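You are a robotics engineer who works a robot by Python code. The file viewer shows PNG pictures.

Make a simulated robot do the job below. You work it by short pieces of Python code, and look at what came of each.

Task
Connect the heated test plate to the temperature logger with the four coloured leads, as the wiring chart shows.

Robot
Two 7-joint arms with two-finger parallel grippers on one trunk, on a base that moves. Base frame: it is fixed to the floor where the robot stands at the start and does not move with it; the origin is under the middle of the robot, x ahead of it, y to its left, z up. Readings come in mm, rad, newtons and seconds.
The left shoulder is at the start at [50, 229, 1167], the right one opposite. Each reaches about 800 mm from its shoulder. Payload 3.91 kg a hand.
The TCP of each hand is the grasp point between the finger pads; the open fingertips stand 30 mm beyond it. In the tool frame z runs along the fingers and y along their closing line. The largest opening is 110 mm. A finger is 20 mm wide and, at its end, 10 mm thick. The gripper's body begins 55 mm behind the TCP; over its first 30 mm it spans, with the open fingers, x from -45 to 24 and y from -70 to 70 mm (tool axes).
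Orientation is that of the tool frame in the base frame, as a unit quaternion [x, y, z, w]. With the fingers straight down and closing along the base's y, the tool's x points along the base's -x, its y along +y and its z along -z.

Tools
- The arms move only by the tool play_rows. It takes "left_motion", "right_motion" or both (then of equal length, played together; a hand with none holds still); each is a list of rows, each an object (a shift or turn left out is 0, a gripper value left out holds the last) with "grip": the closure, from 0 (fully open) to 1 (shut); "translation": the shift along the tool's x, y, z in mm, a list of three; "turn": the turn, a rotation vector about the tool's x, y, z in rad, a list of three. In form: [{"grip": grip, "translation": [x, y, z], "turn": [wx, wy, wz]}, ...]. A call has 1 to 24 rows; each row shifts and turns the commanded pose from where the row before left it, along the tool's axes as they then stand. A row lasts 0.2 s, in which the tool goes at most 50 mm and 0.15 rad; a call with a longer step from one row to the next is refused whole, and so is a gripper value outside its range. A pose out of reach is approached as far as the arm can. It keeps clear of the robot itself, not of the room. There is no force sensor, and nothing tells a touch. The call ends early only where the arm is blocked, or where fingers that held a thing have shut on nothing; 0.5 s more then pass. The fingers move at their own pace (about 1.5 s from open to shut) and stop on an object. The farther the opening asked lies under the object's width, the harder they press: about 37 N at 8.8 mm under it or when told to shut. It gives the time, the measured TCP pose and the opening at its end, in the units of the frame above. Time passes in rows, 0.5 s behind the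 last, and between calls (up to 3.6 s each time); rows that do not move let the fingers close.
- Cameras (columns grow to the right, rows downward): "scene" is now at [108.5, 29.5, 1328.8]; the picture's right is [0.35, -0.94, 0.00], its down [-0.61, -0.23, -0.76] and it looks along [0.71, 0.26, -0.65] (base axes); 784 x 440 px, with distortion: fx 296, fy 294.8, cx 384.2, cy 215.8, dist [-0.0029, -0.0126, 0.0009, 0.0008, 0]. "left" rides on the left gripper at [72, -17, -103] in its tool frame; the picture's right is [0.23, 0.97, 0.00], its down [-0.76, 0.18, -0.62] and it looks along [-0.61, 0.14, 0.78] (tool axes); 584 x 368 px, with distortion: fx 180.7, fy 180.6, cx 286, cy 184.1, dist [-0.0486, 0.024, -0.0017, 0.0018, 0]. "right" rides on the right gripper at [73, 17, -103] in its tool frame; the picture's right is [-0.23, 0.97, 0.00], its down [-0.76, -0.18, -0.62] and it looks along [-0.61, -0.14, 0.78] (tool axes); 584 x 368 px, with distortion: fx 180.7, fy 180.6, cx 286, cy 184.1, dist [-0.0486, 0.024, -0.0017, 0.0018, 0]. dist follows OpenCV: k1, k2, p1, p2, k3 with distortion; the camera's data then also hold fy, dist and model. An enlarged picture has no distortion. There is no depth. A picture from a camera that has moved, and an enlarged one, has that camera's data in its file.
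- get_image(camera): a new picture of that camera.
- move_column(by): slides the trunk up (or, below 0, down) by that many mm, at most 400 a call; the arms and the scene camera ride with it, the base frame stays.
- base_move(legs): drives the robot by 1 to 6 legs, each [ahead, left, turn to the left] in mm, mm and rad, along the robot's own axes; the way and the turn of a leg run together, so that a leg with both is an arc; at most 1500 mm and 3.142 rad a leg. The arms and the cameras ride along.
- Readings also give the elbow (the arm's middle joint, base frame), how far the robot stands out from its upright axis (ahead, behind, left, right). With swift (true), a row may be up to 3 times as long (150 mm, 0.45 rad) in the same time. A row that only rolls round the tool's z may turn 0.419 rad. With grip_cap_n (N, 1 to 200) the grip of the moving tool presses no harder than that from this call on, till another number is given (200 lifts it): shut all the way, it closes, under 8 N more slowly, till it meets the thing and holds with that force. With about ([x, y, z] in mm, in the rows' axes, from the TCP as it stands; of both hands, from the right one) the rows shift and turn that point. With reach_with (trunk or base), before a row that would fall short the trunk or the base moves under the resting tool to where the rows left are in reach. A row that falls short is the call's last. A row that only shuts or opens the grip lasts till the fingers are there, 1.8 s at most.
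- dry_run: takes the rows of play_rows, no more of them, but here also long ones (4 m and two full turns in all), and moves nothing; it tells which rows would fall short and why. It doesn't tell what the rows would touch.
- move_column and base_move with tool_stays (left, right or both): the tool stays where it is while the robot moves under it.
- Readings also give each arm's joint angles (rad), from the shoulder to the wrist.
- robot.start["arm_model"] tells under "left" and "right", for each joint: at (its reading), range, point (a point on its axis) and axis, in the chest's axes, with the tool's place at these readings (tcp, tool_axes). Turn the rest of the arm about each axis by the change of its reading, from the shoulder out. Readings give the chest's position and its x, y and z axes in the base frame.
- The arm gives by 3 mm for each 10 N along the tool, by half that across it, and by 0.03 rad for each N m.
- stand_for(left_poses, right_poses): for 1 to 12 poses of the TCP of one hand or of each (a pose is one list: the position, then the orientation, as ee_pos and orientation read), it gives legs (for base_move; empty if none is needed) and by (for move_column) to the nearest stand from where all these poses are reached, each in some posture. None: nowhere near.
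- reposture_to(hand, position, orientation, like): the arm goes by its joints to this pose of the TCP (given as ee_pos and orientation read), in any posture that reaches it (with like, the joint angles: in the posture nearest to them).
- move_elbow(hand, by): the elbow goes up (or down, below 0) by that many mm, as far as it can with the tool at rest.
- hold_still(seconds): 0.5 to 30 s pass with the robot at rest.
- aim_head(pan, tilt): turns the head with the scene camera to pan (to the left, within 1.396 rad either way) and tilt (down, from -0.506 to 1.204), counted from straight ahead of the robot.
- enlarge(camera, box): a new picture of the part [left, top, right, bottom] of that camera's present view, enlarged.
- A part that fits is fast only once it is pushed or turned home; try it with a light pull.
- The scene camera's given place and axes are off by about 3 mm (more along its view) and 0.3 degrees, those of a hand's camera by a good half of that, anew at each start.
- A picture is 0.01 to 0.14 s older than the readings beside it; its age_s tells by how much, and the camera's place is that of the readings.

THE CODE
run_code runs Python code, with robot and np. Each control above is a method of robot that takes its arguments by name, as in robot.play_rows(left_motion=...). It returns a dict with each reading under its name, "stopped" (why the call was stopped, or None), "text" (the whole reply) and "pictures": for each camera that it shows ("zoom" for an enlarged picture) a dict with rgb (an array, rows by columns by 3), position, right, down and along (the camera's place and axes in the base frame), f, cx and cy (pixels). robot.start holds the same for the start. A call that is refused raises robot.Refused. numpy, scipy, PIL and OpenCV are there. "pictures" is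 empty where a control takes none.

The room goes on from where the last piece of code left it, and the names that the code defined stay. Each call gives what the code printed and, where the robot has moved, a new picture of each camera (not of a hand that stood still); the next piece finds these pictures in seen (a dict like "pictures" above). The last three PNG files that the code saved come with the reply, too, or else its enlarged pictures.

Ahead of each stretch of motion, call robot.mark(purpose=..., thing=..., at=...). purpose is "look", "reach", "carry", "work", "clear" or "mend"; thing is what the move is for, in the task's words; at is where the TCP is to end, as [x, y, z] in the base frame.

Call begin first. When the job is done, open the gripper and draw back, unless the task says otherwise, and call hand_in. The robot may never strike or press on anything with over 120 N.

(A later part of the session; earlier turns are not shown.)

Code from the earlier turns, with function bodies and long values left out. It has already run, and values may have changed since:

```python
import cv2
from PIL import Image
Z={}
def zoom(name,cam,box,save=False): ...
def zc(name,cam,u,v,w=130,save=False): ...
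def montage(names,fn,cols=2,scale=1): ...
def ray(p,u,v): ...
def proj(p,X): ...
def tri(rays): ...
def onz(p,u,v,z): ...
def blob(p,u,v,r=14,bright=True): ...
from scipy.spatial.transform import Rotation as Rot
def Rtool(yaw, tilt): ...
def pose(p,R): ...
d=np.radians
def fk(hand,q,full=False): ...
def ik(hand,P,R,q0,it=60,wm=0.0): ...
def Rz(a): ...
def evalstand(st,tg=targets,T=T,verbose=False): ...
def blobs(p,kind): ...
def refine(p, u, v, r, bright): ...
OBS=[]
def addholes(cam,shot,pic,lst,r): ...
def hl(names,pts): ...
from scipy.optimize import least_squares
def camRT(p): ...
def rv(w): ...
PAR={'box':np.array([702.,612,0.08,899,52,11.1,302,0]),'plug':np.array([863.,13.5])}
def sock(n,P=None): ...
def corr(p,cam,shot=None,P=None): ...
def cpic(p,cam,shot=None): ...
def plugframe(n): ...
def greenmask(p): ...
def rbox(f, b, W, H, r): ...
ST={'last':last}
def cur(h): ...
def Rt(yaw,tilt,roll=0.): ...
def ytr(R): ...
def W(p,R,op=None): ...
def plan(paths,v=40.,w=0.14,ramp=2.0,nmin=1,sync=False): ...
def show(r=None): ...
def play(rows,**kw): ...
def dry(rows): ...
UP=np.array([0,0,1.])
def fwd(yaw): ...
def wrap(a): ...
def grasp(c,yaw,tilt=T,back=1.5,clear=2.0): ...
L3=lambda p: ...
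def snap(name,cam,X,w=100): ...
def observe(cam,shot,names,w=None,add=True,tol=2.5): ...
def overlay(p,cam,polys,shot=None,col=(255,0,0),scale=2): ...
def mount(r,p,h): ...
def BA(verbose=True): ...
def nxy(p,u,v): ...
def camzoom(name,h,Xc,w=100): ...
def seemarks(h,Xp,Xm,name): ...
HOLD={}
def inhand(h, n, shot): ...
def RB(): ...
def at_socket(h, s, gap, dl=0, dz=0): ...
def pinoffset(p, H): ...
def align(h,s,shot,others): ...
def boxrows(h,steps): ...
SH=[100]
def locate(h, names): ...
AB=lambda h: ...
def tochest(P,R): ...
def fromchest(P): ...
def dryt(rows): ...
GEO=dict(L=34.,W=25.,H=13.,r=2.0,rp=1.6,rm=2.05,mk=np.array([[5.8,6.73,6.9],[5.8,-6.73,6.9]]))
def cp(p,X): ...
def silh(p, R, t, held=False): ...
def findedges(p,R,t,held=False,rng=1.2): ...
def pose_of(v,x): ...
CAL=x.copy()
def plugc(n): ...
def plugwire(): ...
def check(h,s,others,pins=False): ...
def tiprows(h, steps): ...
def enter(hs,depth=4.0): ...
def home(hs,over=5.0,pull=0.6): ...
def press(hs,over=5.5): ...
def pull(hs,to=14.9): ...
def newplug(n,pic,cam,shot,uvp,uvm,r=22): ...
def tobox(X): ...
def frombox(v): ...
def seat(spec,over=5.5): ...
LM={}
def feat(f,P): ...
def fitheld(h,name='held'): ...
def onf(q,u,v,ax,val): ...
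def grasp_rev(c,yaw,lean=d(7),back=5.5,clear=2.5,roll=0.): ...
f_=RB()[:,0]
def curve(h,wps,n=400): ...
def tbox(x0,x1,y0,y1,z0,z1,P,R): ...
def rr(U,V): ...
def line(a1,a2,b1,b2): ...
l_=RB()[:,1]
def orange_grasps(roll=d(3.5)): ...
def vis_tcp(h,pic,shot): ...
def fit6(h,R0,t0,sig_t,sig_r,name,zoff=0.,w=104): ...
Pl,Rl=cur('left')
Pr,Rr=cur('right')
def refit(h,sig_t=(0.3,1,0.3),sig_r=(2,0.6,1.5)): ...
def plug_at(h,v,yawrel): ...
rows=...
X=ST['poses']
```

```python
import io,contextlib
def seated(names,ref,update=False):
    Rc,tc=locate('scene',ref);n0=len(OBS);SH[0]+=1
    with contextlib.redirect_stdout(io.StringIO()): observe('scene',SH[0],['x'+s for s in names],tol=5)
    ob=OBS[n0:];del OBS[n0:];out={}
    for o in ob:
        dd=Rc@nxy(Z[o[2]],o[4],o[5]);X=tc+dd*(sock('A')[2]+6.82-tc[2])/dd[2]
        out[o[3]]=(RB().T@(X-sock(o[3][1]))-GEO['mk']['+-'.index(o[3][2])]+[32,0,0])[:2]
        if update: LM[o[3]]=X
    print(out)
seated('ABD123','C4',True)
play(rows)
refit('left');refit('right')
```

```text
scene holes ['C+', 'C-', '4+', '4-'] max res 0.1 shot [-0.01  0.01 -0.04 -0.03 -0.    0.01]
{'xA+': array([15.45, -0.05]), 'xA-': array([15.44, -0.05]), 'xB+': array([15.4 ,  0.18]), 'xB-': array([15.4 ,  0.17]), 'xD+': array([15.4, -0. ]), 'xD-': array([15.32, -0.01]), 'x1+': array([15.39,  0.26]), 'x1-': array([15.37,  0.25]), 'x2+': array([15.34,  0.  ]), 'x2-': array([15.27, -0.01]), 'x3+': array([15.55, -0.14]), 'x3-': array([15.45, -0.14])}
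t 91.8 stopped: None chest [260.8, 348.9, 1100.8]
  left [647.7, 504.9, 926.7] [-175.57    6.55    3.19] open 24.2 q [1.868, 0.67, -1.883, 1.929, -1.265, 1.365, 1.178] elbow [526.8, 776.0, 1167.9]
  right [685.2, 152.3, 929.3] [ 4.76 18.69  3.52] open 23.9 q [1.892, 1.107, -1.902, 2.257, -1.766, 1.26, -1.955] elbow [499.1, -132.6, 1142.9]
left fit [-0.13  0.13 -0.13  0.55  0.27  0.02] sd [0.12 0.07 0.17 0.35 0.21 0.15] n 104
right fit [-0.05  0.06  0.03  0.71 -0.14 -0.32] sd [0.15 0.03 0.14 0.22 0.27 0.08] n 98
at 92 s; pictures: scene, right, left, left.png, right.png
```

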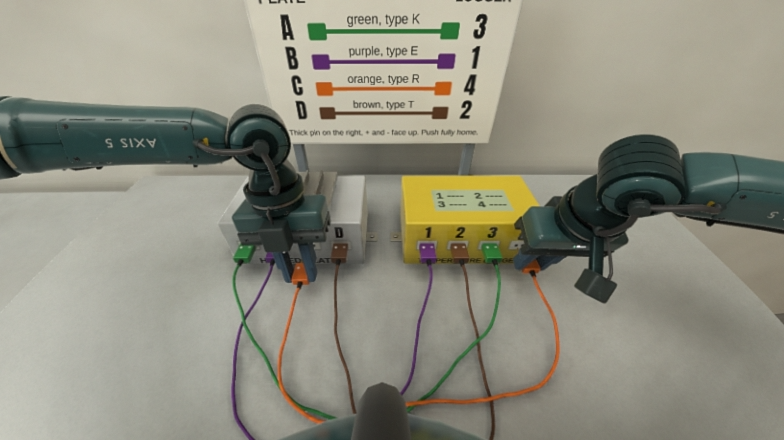

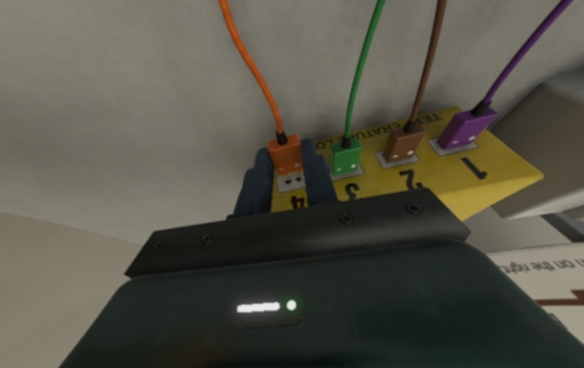

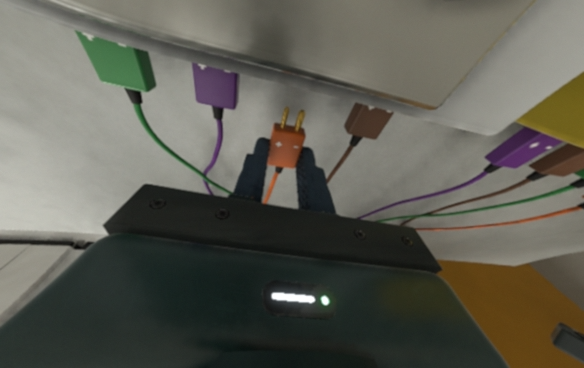

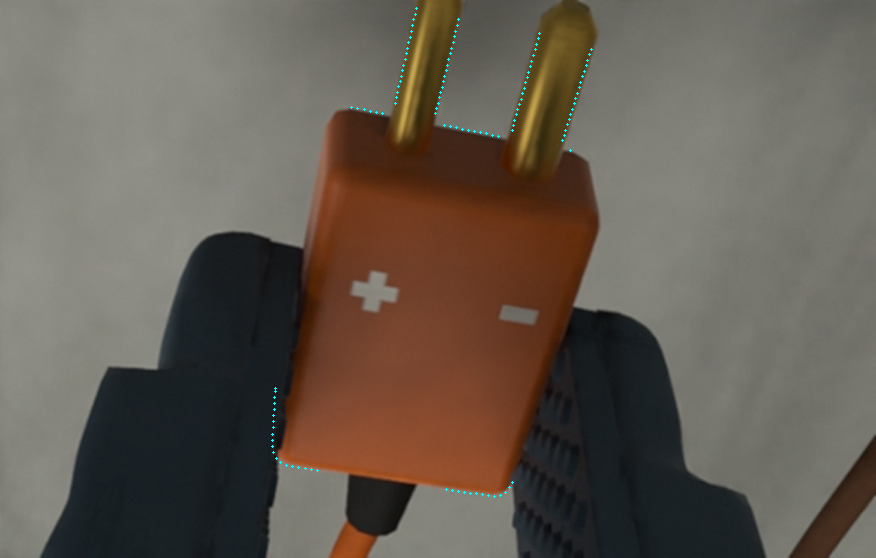

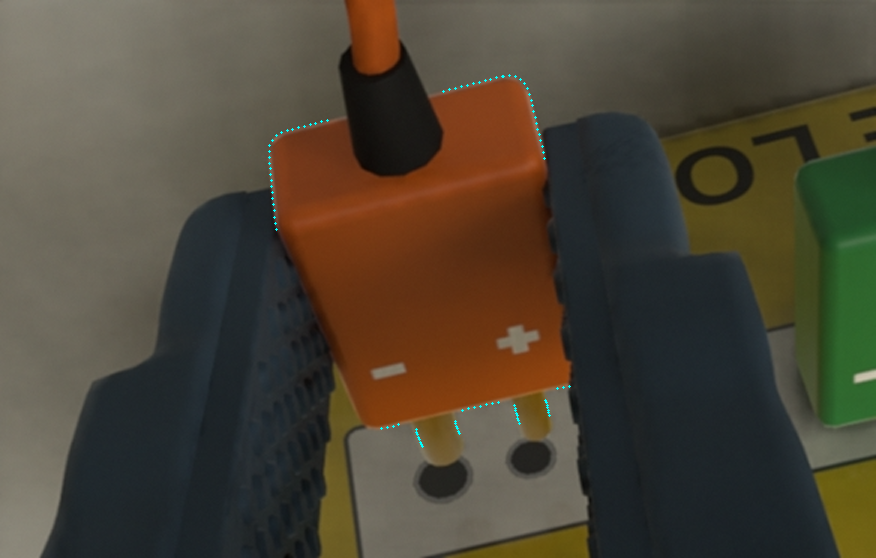

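```python
check('right','4',['x1','x2','x3']);check('right','4',['4','x1','x2','x3'])
ims=observe('left',30,['xA','xB','xD','x1','x2'],add=False)
p=snap('sc30','scene',sock('C')-25*f_,110);Image.fromarray(cv2.resize(p['rgb'],None,fx=2,fy=2,interpolation=cv2.INTER_CUBIC)).save('a.png')
montage(ims,'m.png',3)
```

```text
right holes ['x1+', 'x1-', 'x2+', 'x2-', 'x3+', 'x3-'] max res 1.0 shot [ 0.46  0.43 -0.47 -0.58 -0.64 -1.07]
  slip [-0.04 -0.01 -0.01  0.03]
  TIP f,l,z [-8.56  1.67  2.87] rot [ 0.5  -0.15 -0.15] | marks at socket height [-31.11   0.94]
right holes ['4+', '4-', 'x1+', 'x1-', 'x2+', 'x2-', 'x3+', 'x3-'] max res 5.0 shot [ 0.41  0.53 -0.25  0.91 -0.07 -0.2 ]
  slip [-0.04 -0.   -0.    0.02]
  TIP f,l,z [-8.47  1.73  2.64] rot [ 0.57 -0.08 -0.15] | marks at socket height [-31.26   1.02]
xA+ [1.23 0.35]; xA- [ 0.95 -0.02]; xB+ [0.61 0.25]; xB- [ 0.46 -0.09]; xD+ [-0.17  0.12]; xD- [-0.08 -0.17]; x1+ [-0.27 -0.54]; x1- [-0.35 -0.51]; x2+ not found
x2- not found
at 92 s; pictures: right.png, a.png, m.png
```

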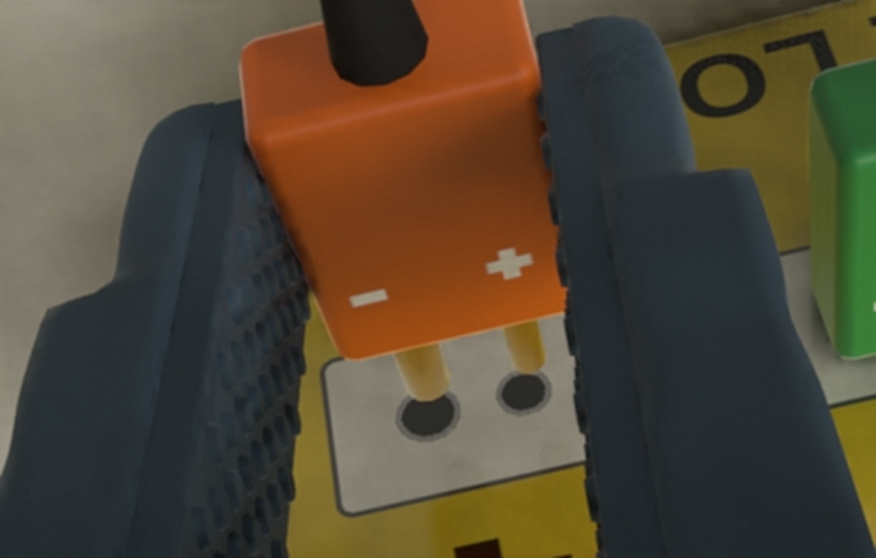

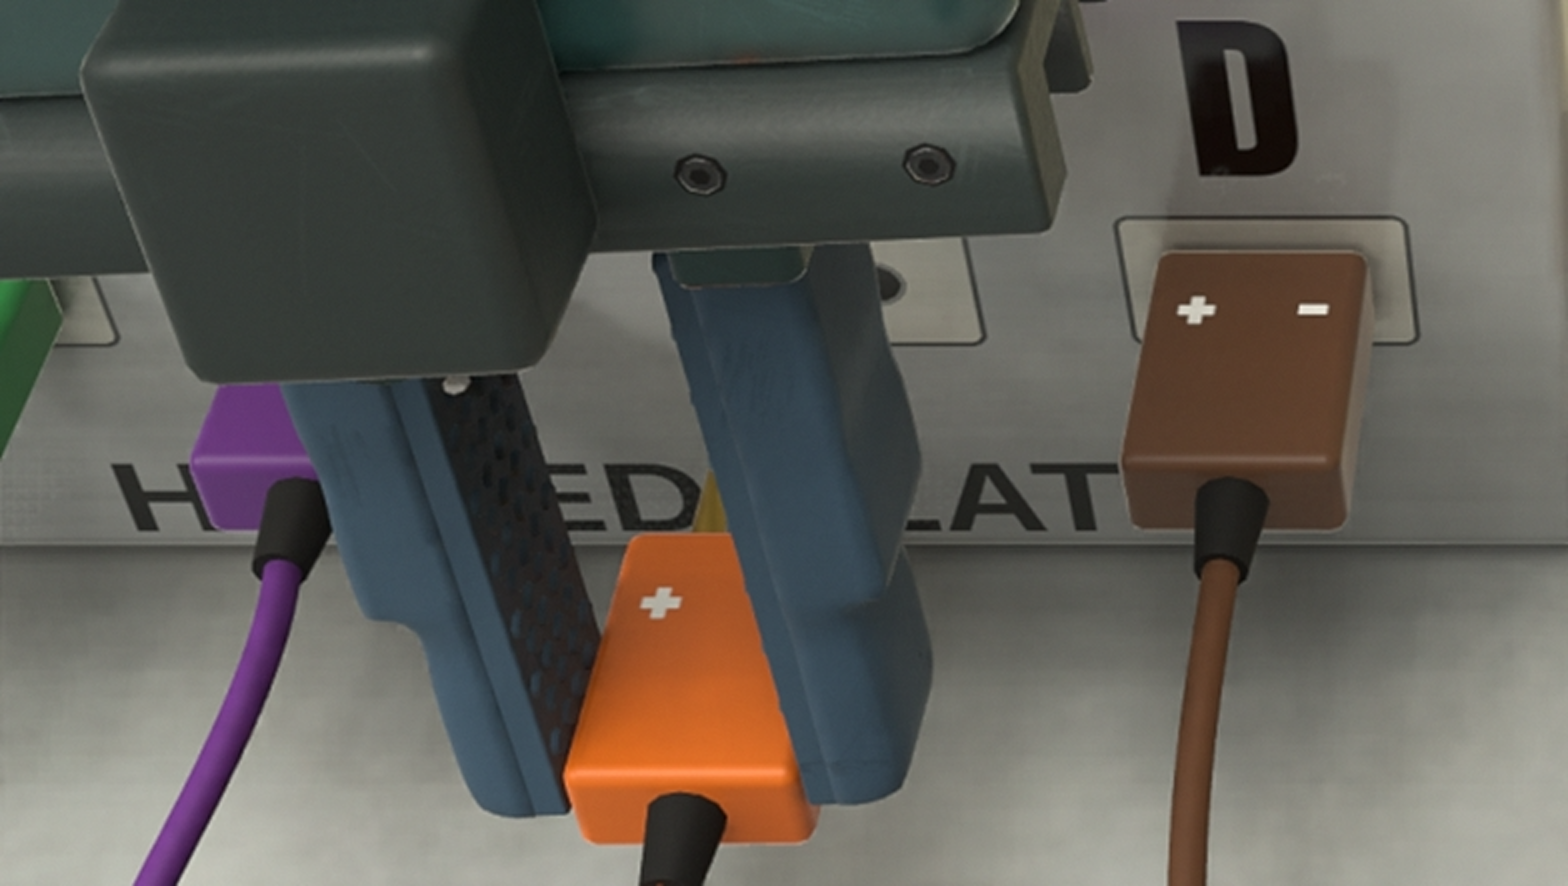

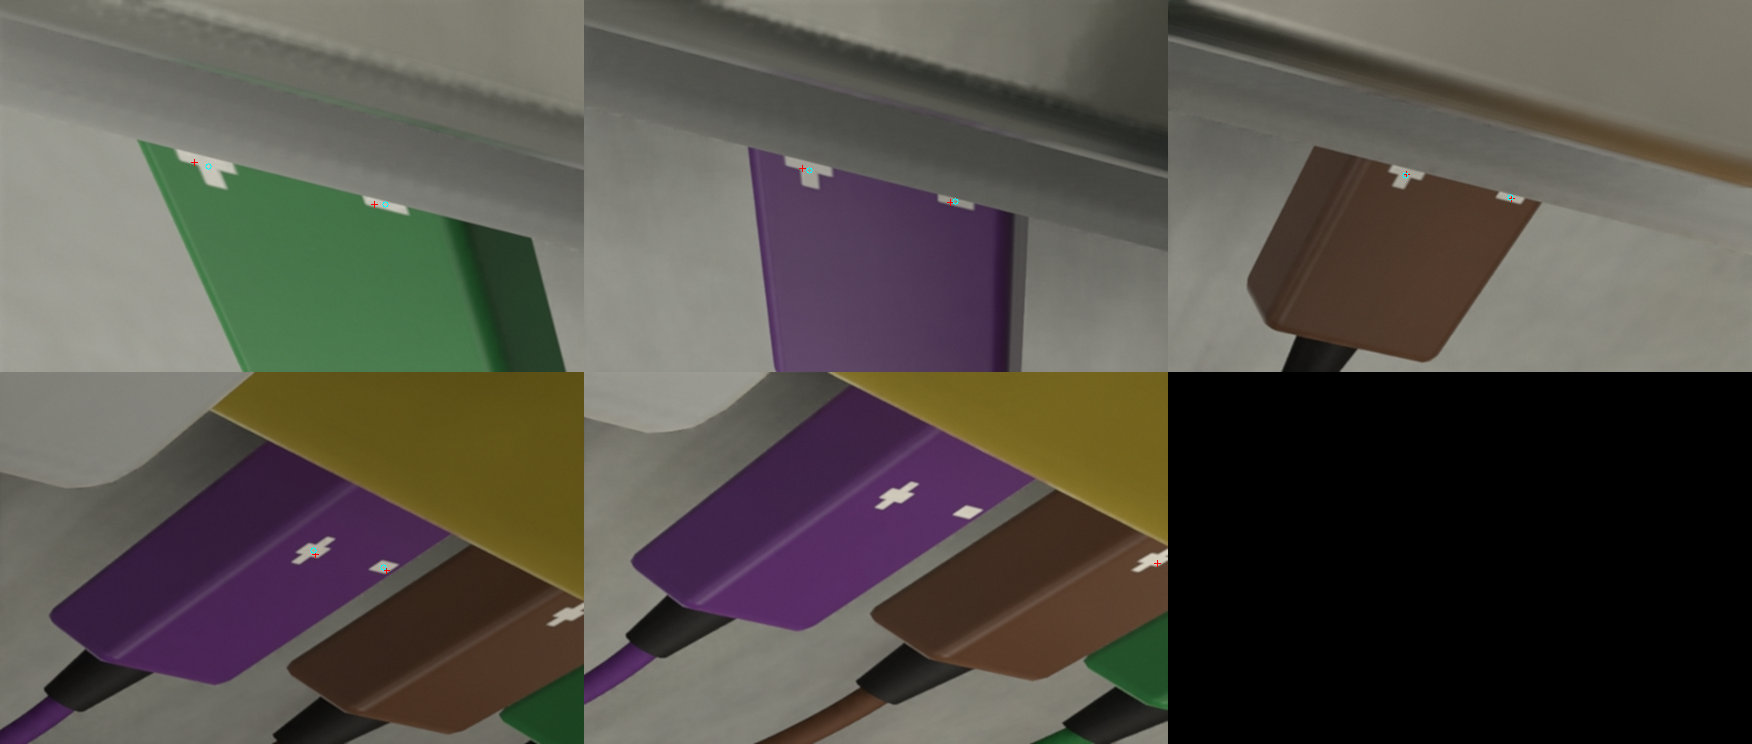

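```python
SKIP={'left':{'xA+','xB+','xD+','x2+','x2-'}}
_observe=observe
def observe(cam,shot,names,w=None,add=True,tol=2.5):
    n0=len(OBS);ims=_observe(cam,shot,names,w,add,tol)
    OBS[n0:]=[o for o in OBS[n0:] if o[3] not in SKIP.get(cam,())];return ims
check('left','C',['xA','xB','xD','x1'])
def scene_plus(ftip,ztip=0.):
    Rc,tc=locate('scene',['xD','x1','x2'])
    X=sock('C')+RB()@(GEO['mk'][0]+[ftip-32,0,ztip]);p=snap('sp','scene',X,70)
    u,v=cp(p,(Rc.T@(X-tc))[None])[0];o=refine(p,u,v,34,True);o=refine(p,o[0],o[1],24,True)
    dd=RB().T@Rc@nxy(p,o[0],o[1]);o_=RB().T@(tc-sock('C'))-GEO['mk'][0]+[32,0,0]
    a=o_+dd*(ftip-o_[0])/dd[0];b=o_-dd*o_[2]/dd[2]
    print('scene: at given f',a,' at socket height',b);Image.fromarray(p['rgb']).save('a.png');return a,b
scene_plus(HOLD['left']['e'][0],HOLD['left']['e'][2]);
E30=HOLD['left']['e'].copy();CAM30=HOLD['left']['cam']
p=zoom('top30','left',[370,50,530,151]);p2=zoom('top30b','left',[230,30,370,118]);montage(['top30','top30b'],'m.png',1,2)
```

```text
left holes ['xA-', 'xB-', 'xD-', 'x1+', 'x1-'] max res 5.4 shot [-0.14  0.58 -0.67  0.06 -1.11  0.04]
  slip [0.05 0.03 0.03 0.04]
  TIP f,l,z [-26.28   0.86  -1.58] rot [ 0.66 -0.09  0.15] | marks at socket height [-51.28   0.55]
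scene holes ['xD+', 'xD-', 'x1+', 'x1-', 'x2+', 'x2-'] max res 0.2 shot [ 0.01  0.01 -0.09 -0.03  0.04 -0.02]
scene: at given f [-26.28   0.8   -1.78]  at socket height [-27.75   0.13   0.  ]
at 92 s; pictures: left.png, a.png, m.png
```

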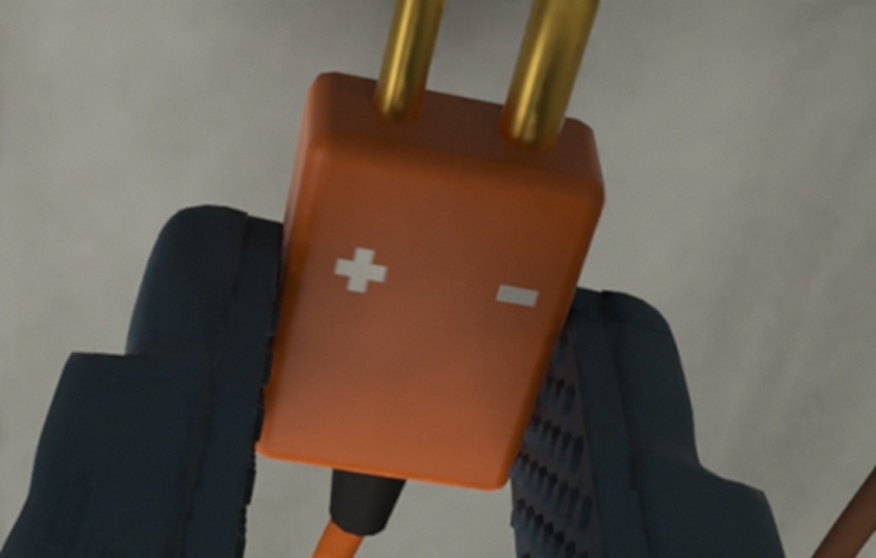

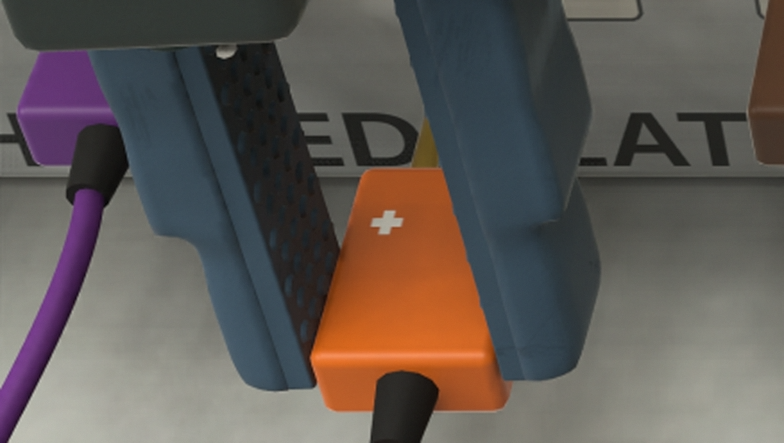

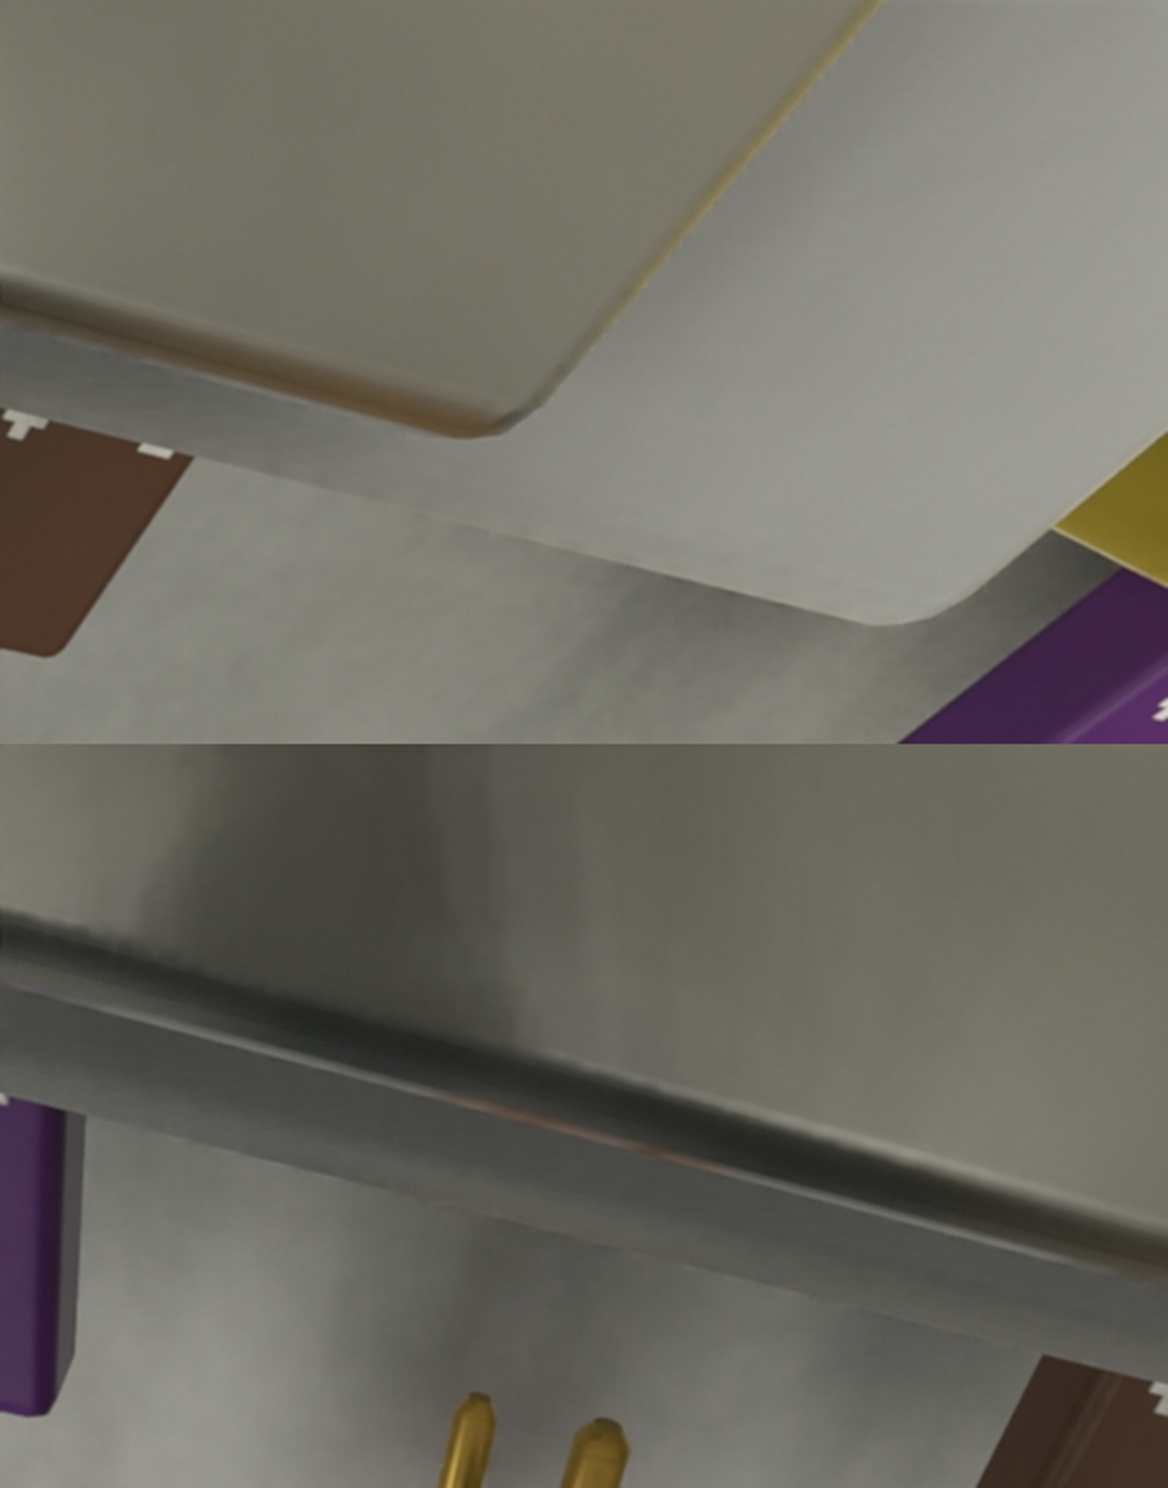

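```python
aL=HOLD['left']['a'];aR=HOLD['right']['a']
robot.mark(purpose="work",thing="orange lead's plugs into sockets C and 4",at=L3(at_socket('left','C',-15.5)[0]))
play({'left_motion':tiprows('left',[np.r_[6,-0.43,0.8,-aL*0.4],np.r_[8,-0.42,0.8,-aL*0.4],[6,0,0],[3.3,0,0]]),
'right_motion':tiprows('right',[np.r_[1.5,-0.85,-1.42,-aR*0.4],np.r_[1.5,-0.85,-1.42,-aR*0.4],[1.5,0,0],[1,0,0]])})
check('right','4',['x1','x2','x3'])
scene_plus(-3.2)
print('tcp moved',RB().T@(cur('left')[0]-np.array([647.7,504.9,926.7])))
zoom('top31','left',[150,60,480,268]);montage(['top31'],'m.png',1,2.5)
```

```text
t 93.0 stopped: None chest [260.9, 348.9, 1100.8]
  left [669.8, 507.2, 929.4] [-175.87    6.57    3.9 ] open 24.2 q [1.852, 0.646, -1.871, 1.834, -1.253, 1.381, 1.105] elbow [528.4, 773.4, 1166.9]
  right [689.2, 152.1, 926.3] [ 5.14 18.57  3.  ] open 23.9 q [1.881, 1.096, -1.906, 2.238, -1.775, 1.255, -1.97] elbow [501.4, -131.7, 1143.8]
right holes ['x1+', 'x1-', 'x2+', 'x2-', 'x3+', 'x3-'] max res 1.0 shot [ 0.92  0.44 -0.48 -0.5  -0.58 -0.21]
  slip [-0.03 -0.   -0.01  0.03]
  TIP f,l,z [-3.47  0.3  -0.68] rot [-0.   -0.19  0.14] | marks at socket height [-30.42  -0.13]
scene holes ['xD+', 'xD-', 'x1+', 'x1-', 'x2+', 'x2-'] max res 0.2 shot [ 0.01  0.   -0.09 -0.02  0.05 -0.02]
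scene: at given f [-3.2   1.01 -0.21]  at socket height [-3.38  0.93  0.  ]
tcp moved [22.21  0.65  2.7 ]
at 93 s; pictures: scene, right, left, right.png, a.png, m.png
```

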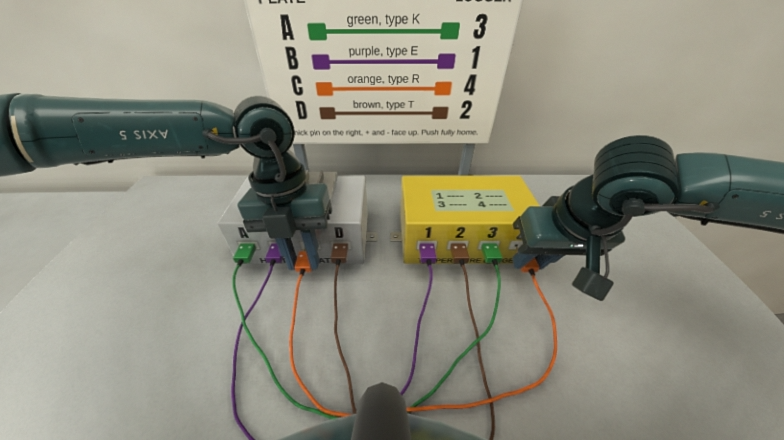

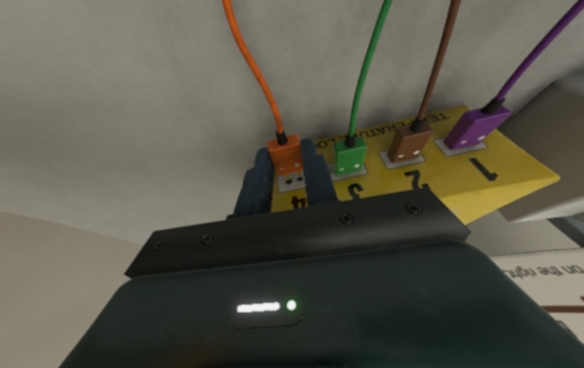

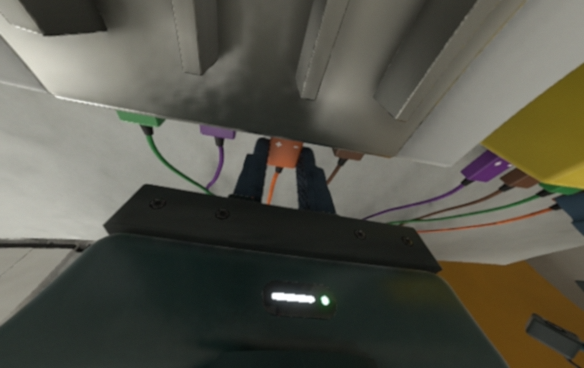

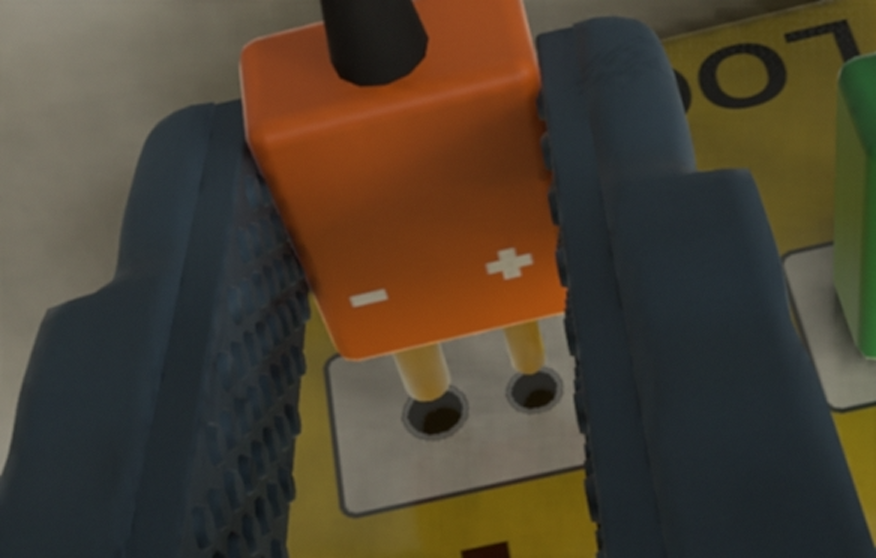

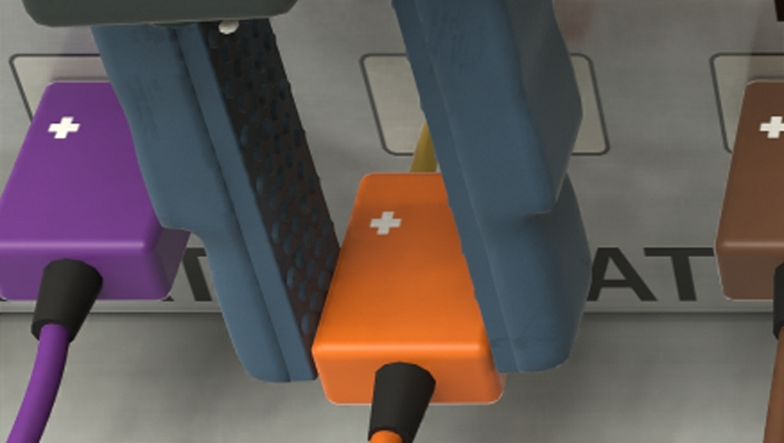

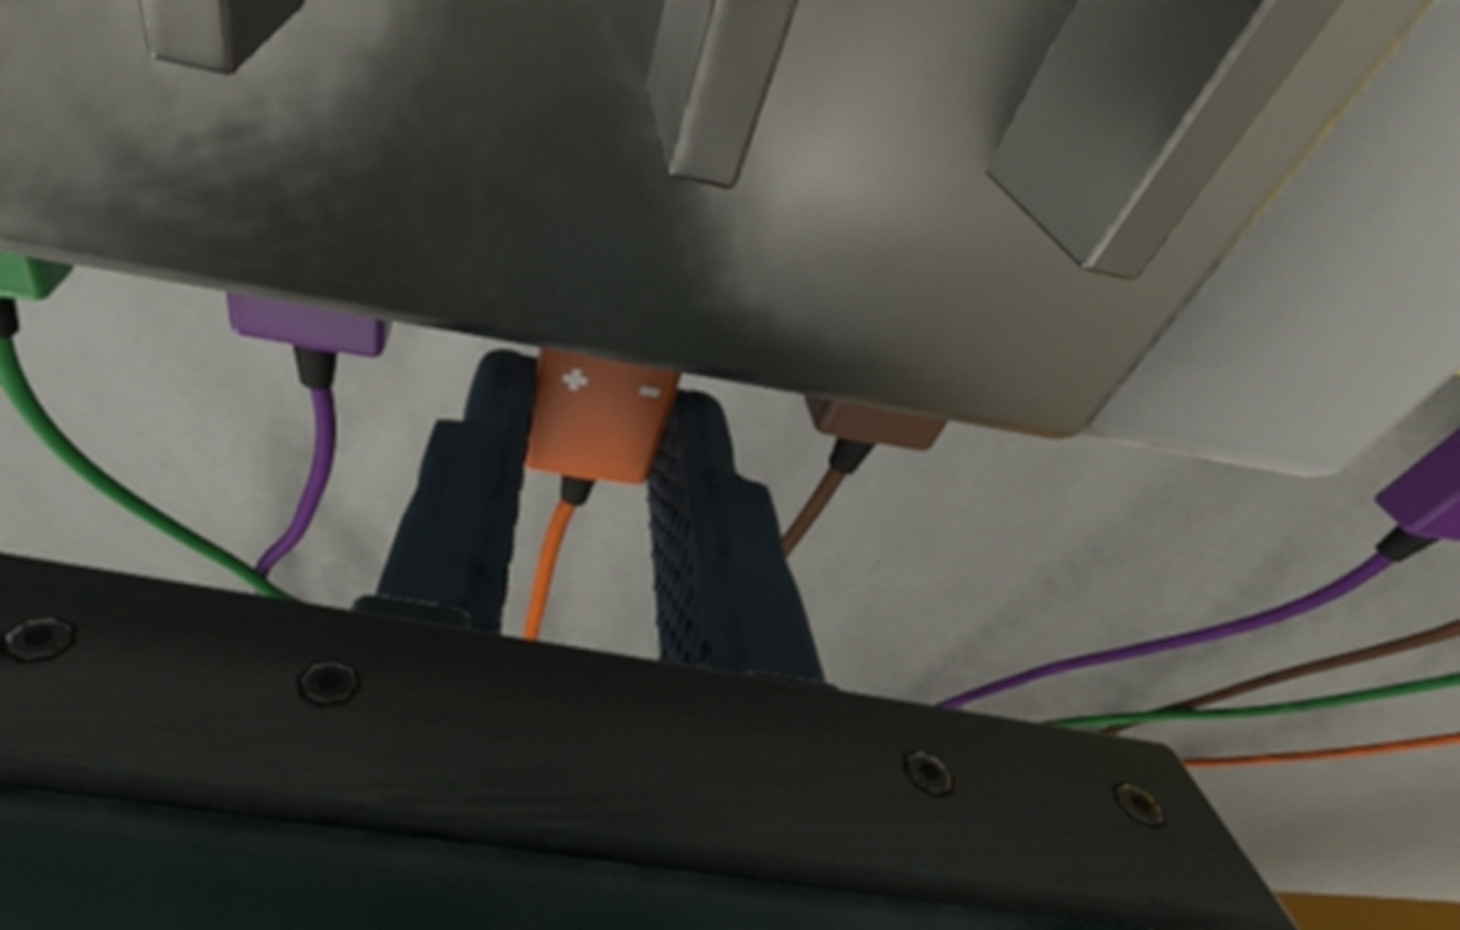

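```python
def edge_f(pic,cam,pts,sc):
    Rc,tc=cam;out=[]
    for U,V in pts:
        dd=RB().T@Rc@nxy(Z[pic],(U+0.5)/sc-0.5,(V+0.5)/sc-0.5);o=tobox(tc)
        n=np.array([dd[2],-dd[0]]);n/=np.linalg.norm(n);out.append(n@(o[[0,2]]-[4,96]))
    return np.array(out)
ref=edge_f('top30',CAM30,[(640,568),(860,622),(190,457)],2);print(ref)
def left_joint(f0,pts=None):
    SH[0]+=1;n0=len(OBS);observe('left',SH[0],['x1'],tol=4);ob=OBS[n0:];del OBS[n0:]
    R0,t0=camRT(Z[f'x1_left_{SH[0]}']);a,b=scene_plus(f0);H=HOLD['left']
    o_=sock('C')+RB()@(b+GEO['mk'][0]-[32,0,0]);dd=o_-Z['sp']['position'];dd/=np.linalg.norm(dd)
    def ps(e): m=PAR['m_left']+e;return R0@rv(m[3:]),t0+R0@m[:3]
    def rs(e):
        Rc,tc=ps(e);r=[e[:3]/0.8,e[3:]/0.0012,np.cross(tc+Rc@H['marks'][0]-o_,dd)/0.08]
        for o in ob:
            c=Rc.T@(LM[o[3]]-tc);r.append((c[:2]/c[2]-nxy(Z[o[2]],o[4],o[5])[:2])/0.001)
        if pts:r.append((edge_f('top31',(Rc,tc),pts,2.5)-ref.mean())/0.2)
        return np.concatenate(r)
    s=least_squares(rs,np.zeros(6),x_scale=[1,1,1,.002,.002,.002],loss='soft_l1');Rc,tc=ps(s.x)
    e=RB().T@(tc+Rc@(H['t']+H['R']@[32,0,0])-sock('C'));a=Rot.from_matrix(RB().T@Rc@H['R']).as_rotvec()
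    print('LEFT tip',e,'rot',np.degrees(a),'res',s.fun);H.update(e=e,a=a)
left_joint(-3.3,[(1150,449),(1300,475)])
```

```text
[3.3  3.28 3.32]
x1+ [-0.85  1.46]; x1- [-0.93  1.44]; 
scene holes ['xD+', 'xD-', 'x1+', 'x1-', 'x2+', 'x2-'] max res 0.2 shot [ 0.01  0.   -0.09 -0.02  0.06 -0.02]
scene: at given f [-3.3   0.96 -0.1 ]  at socket height [-3.39  0.92  0.  ]
LEFT tip [-3.51  0.77  0.16] rot [ 0.13 -0.07 -0.22] res [ 0.01 -2.06 -0.65 -0.28  0.47  0.59  0.07  0.2   0.15 -0.02  0.51  0.23  0.37  1.35  0.66]
at 93 s; pictures: a.png
```

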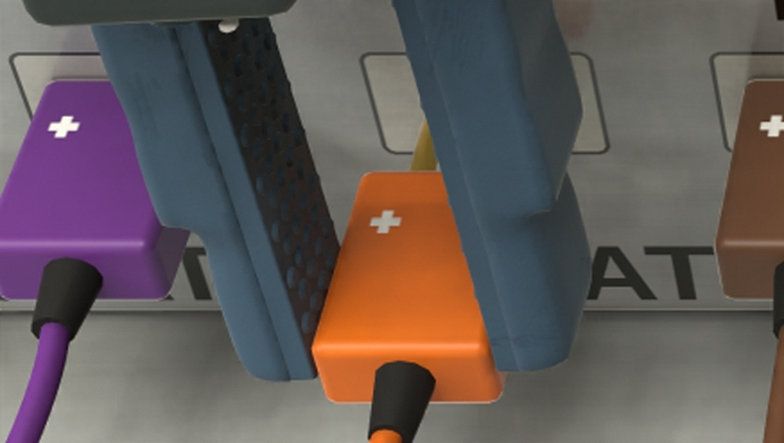

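```python
HOLD['left']['a']*=0;HOLD['right']['a']*=0;HOLD['right']['e'][2]=-0.6
P0=cur('left')[0]
enter(['left','right'],4.5)
check('right','4',['x1','x2','x3']);scene_plus(4.0);print(RB().T@(cur('left')[0]-P0))
```

```text
t 94.3 stopped: None chest [260.3, 349.0, 1100.8]
  left [677.7, 505.3, 928.9] [-175.77    6.68    3.55] open 24.2 q [1.843, 0.628, -1.869, 1.801, -1.25, 1.388, 1.093] elbow [535.9, 766.0, 1164.6]
  right [698.2, 152.3, 926.0] [ 5.02 18.45  3.02] open 23.9 q [1.878, 1.08, -1.901, 2.204, -1.763, 1.253, -1.988] elbow [504.7, -125.9, 1144.5]
right holes ['x1+', 'x1-', 'x2+', 'x2-', 'x3+', 'x3-'] max res 1.6 shot [-0.19  0.87 -0.43 -0.92 -2.4  -0.69]
  slip [-0.03 -0.   -0.01  0.03]
  TIP f,l,z [3.97 0.24 0.42] rot [-0.08 -0.07  0.15] | marks at socket height [-21.53  -0.31]
scene holes ['xD+', 'xD-', 'x1+', 'x1-', 'x2+', 'x2-'] max res 0.3 shot [-0.06  0.   -0.12 -0.02  0.06  0.02]
scene: at given f [ 4.    0.05 -1.74]  at socket height [ 2.41 -0.6   0.  ]
[ 7.74 -2.48 -0.5 ]
at 94 s; pictures: scene, right, left, right.png, a.png
```

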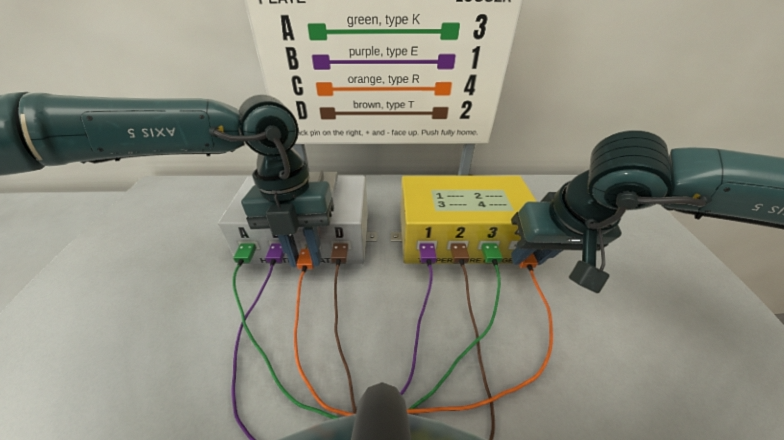

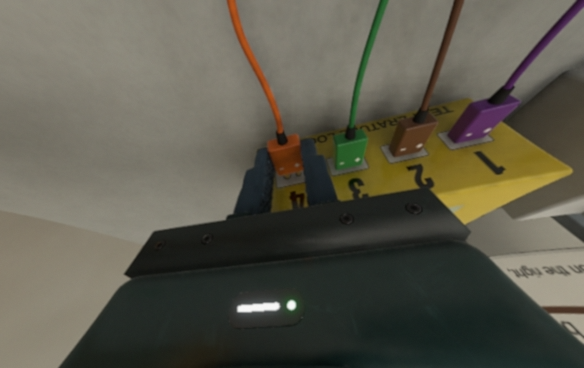

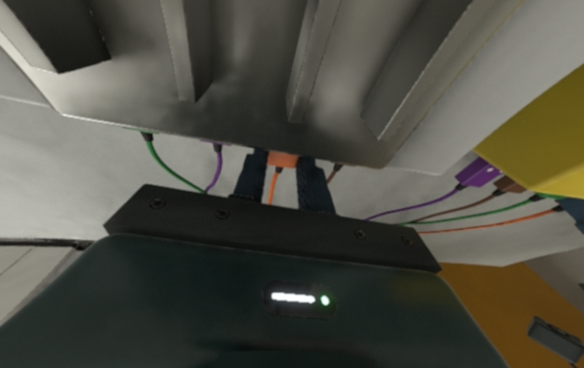

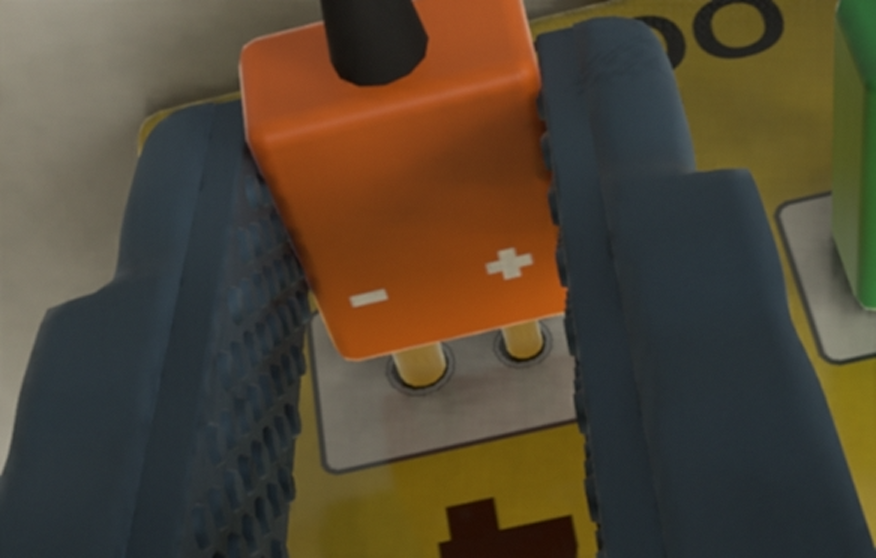

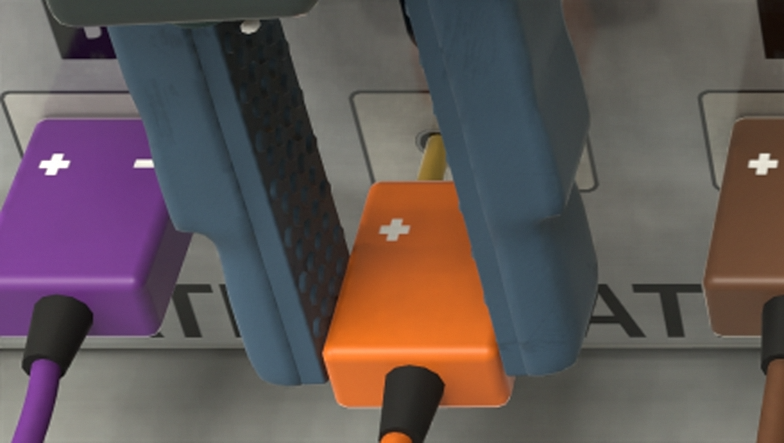

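```python
Rc,tc=locate('scene',['xD','x1','x2'])
p=snap('hole','scene',feat('C+',PAR),26);q=dict(p);q.update(position=tc,right=Rc[:,0],down=Rc[:,1],along=Rc[:,2])
im=p['rgb'].copy()
for Pl in [[feat('C+',PAR)+RB()@[0,1.8*np.cos(a),1.8*np.sin(a)] for a in np.linspace(0,6.29,30)],[feat('C+',PAR),feat('C+',PAR)-10*f_]]:
    cv2.polylines(im,[(proj(q,np.array(Pl))*16).round().astype(np.int32)],False,(255,0,0),1,cv2.LINE_AA,4)
Image.fromarray(im).save('b.png')
zoom('top31','left',[370,120,490,196]);montage(['top31'],'m.png',1,2.5)
left_joint(3.0)
```

```text
scene holes ['xD+', 'xD-', 'x1+', 'x1-', 'x2+', 'x2-'] max res 0.3 shot [-0.06  0.   -0.12 -0.03  0.06  0.02]
x1+ [ 2.11 -0.18]; x1- [1.52 0.08]; 
scene holes ['xD+', 'xD-', 'x1+', 'x1-', 'x2+', 'x2-'] max res 0.3 shot [-0.06  0.   -0.12 -0.02  0.06  0.02]
scene: at given f [ 3.   -0.35 -0.66]  at socket height [ 2.4  -0.59  0.  ]
LEFT tip [ 2.75 -0.42 -0.49] rot [ 0.23  0.06 -0.03] res [-1.12  0.03  0.04  0.05 -1.45  0.02 -0.   -0.24 -0.11 -3.14  0.83  0.63 -0.76]
at 94 s; pictures: b.png, m.png, a.png
```

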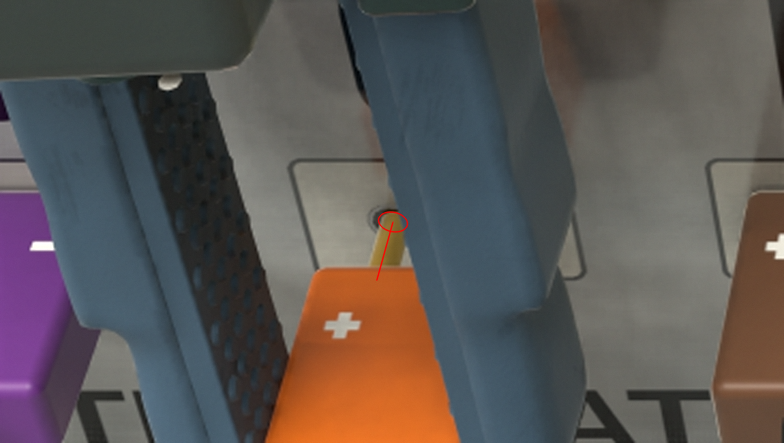

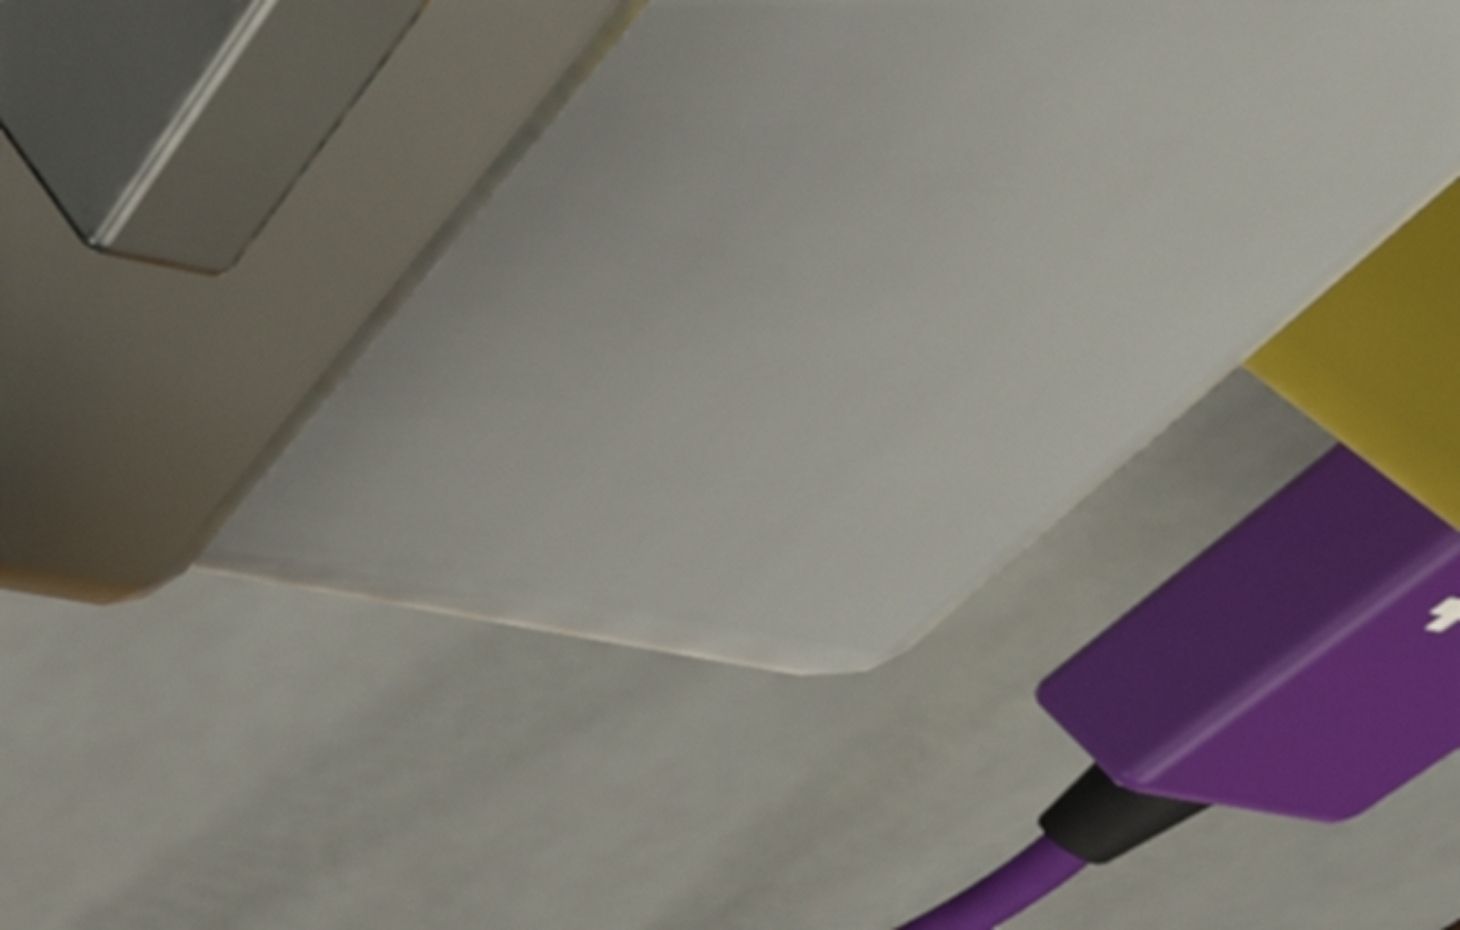

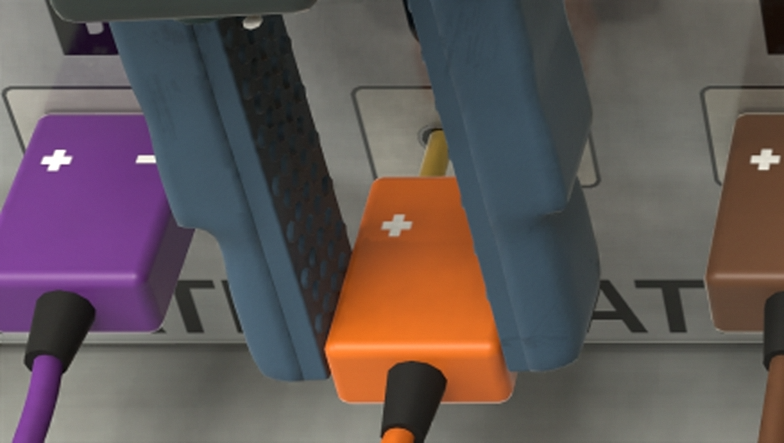

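```python
left_joint(3.0,[(250,576),(780,671)])
play({'left_motion':tiprows('left',[[0.5,0.55,0.5],[1.7,0,0],[1.8,0,0]]),'right_motion':tiprows('right',[[1,-0.15,-0.3],[1.5,0,0],[1.5,0,0]])})
for h in HOLD: HOLD[h]['cmd']+=4
check('right','4',['x1','x2','x3']);scene_plus(7.0);
```

```text
x1+ [ 2.11 -0.18]; x1- [1.52 0.08]; 
scene holes ['xD+', 'xD-', 'x1+', 'x1-', 'x2+', 'x2-'] max res 0.3 shot [-0.06  0.   -0.12 -0.03  0.06  0.02]
scene: at given f [ 3.   -0.35 -0.65]  at socket height [ 2.4  -0.59  0.  ]
LEFT tip [ 2.75 -0.42 -0.49] rot [ 0.24  0.07 -0.03] res [-1.12  0.02  0.03  0.04 -1.45 -0.01 -0.   -0.25 -0.11 -3.14  0.88  0.62 -0.71 -0.39  0.47]
t 95.2 stopped: None chest [260.8, 348.9, 1101.1]
  left [681.5, 506.5, 928.2] [-175.98    7.02    3.66] open 24.2 q [1.84, 0.623, -1.868, 1.78, -1.244, 1.395, 1.077] elbow [535.5, 763.5, 1165.3]
  right [700.9, 152.4, 926.9] [ 5.15 18.46  3.11] open 23.9 q [1.874, 1.079, -1.899, 2.192, -1.759, 1.25, -2.0] elbow [505.4, -128.8, 1146.2]
right holes ['x1+', 'x1-', 'x2+', 'x2-', 'x3+', 'x3-'] max res 1.4 shot [-0.02  0.05 -0.82 -0.1   0.19 -1.52]
  slip [-0.03  0.   -0.01  0.03]
  TIP f,l,z [ 7.35 -0.12  0.41] rot [-0.   -0.05  0.24] | marks at socket height [-18.15  -0.71]
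scene holes ['xD+', 'xD-', 'x1+', 'x1-', 'x2+', 'x2-'] max res 0.2 shot [-0.03  0.   -0.1  -0.02  0.06  0.06]
scene: at given f [ 7.   -0.04 -0.77]  at socket height [ 6.29 -0.32 -0.  ]
at 95 s; pictures: scene, right, left, right.png, a.png
```

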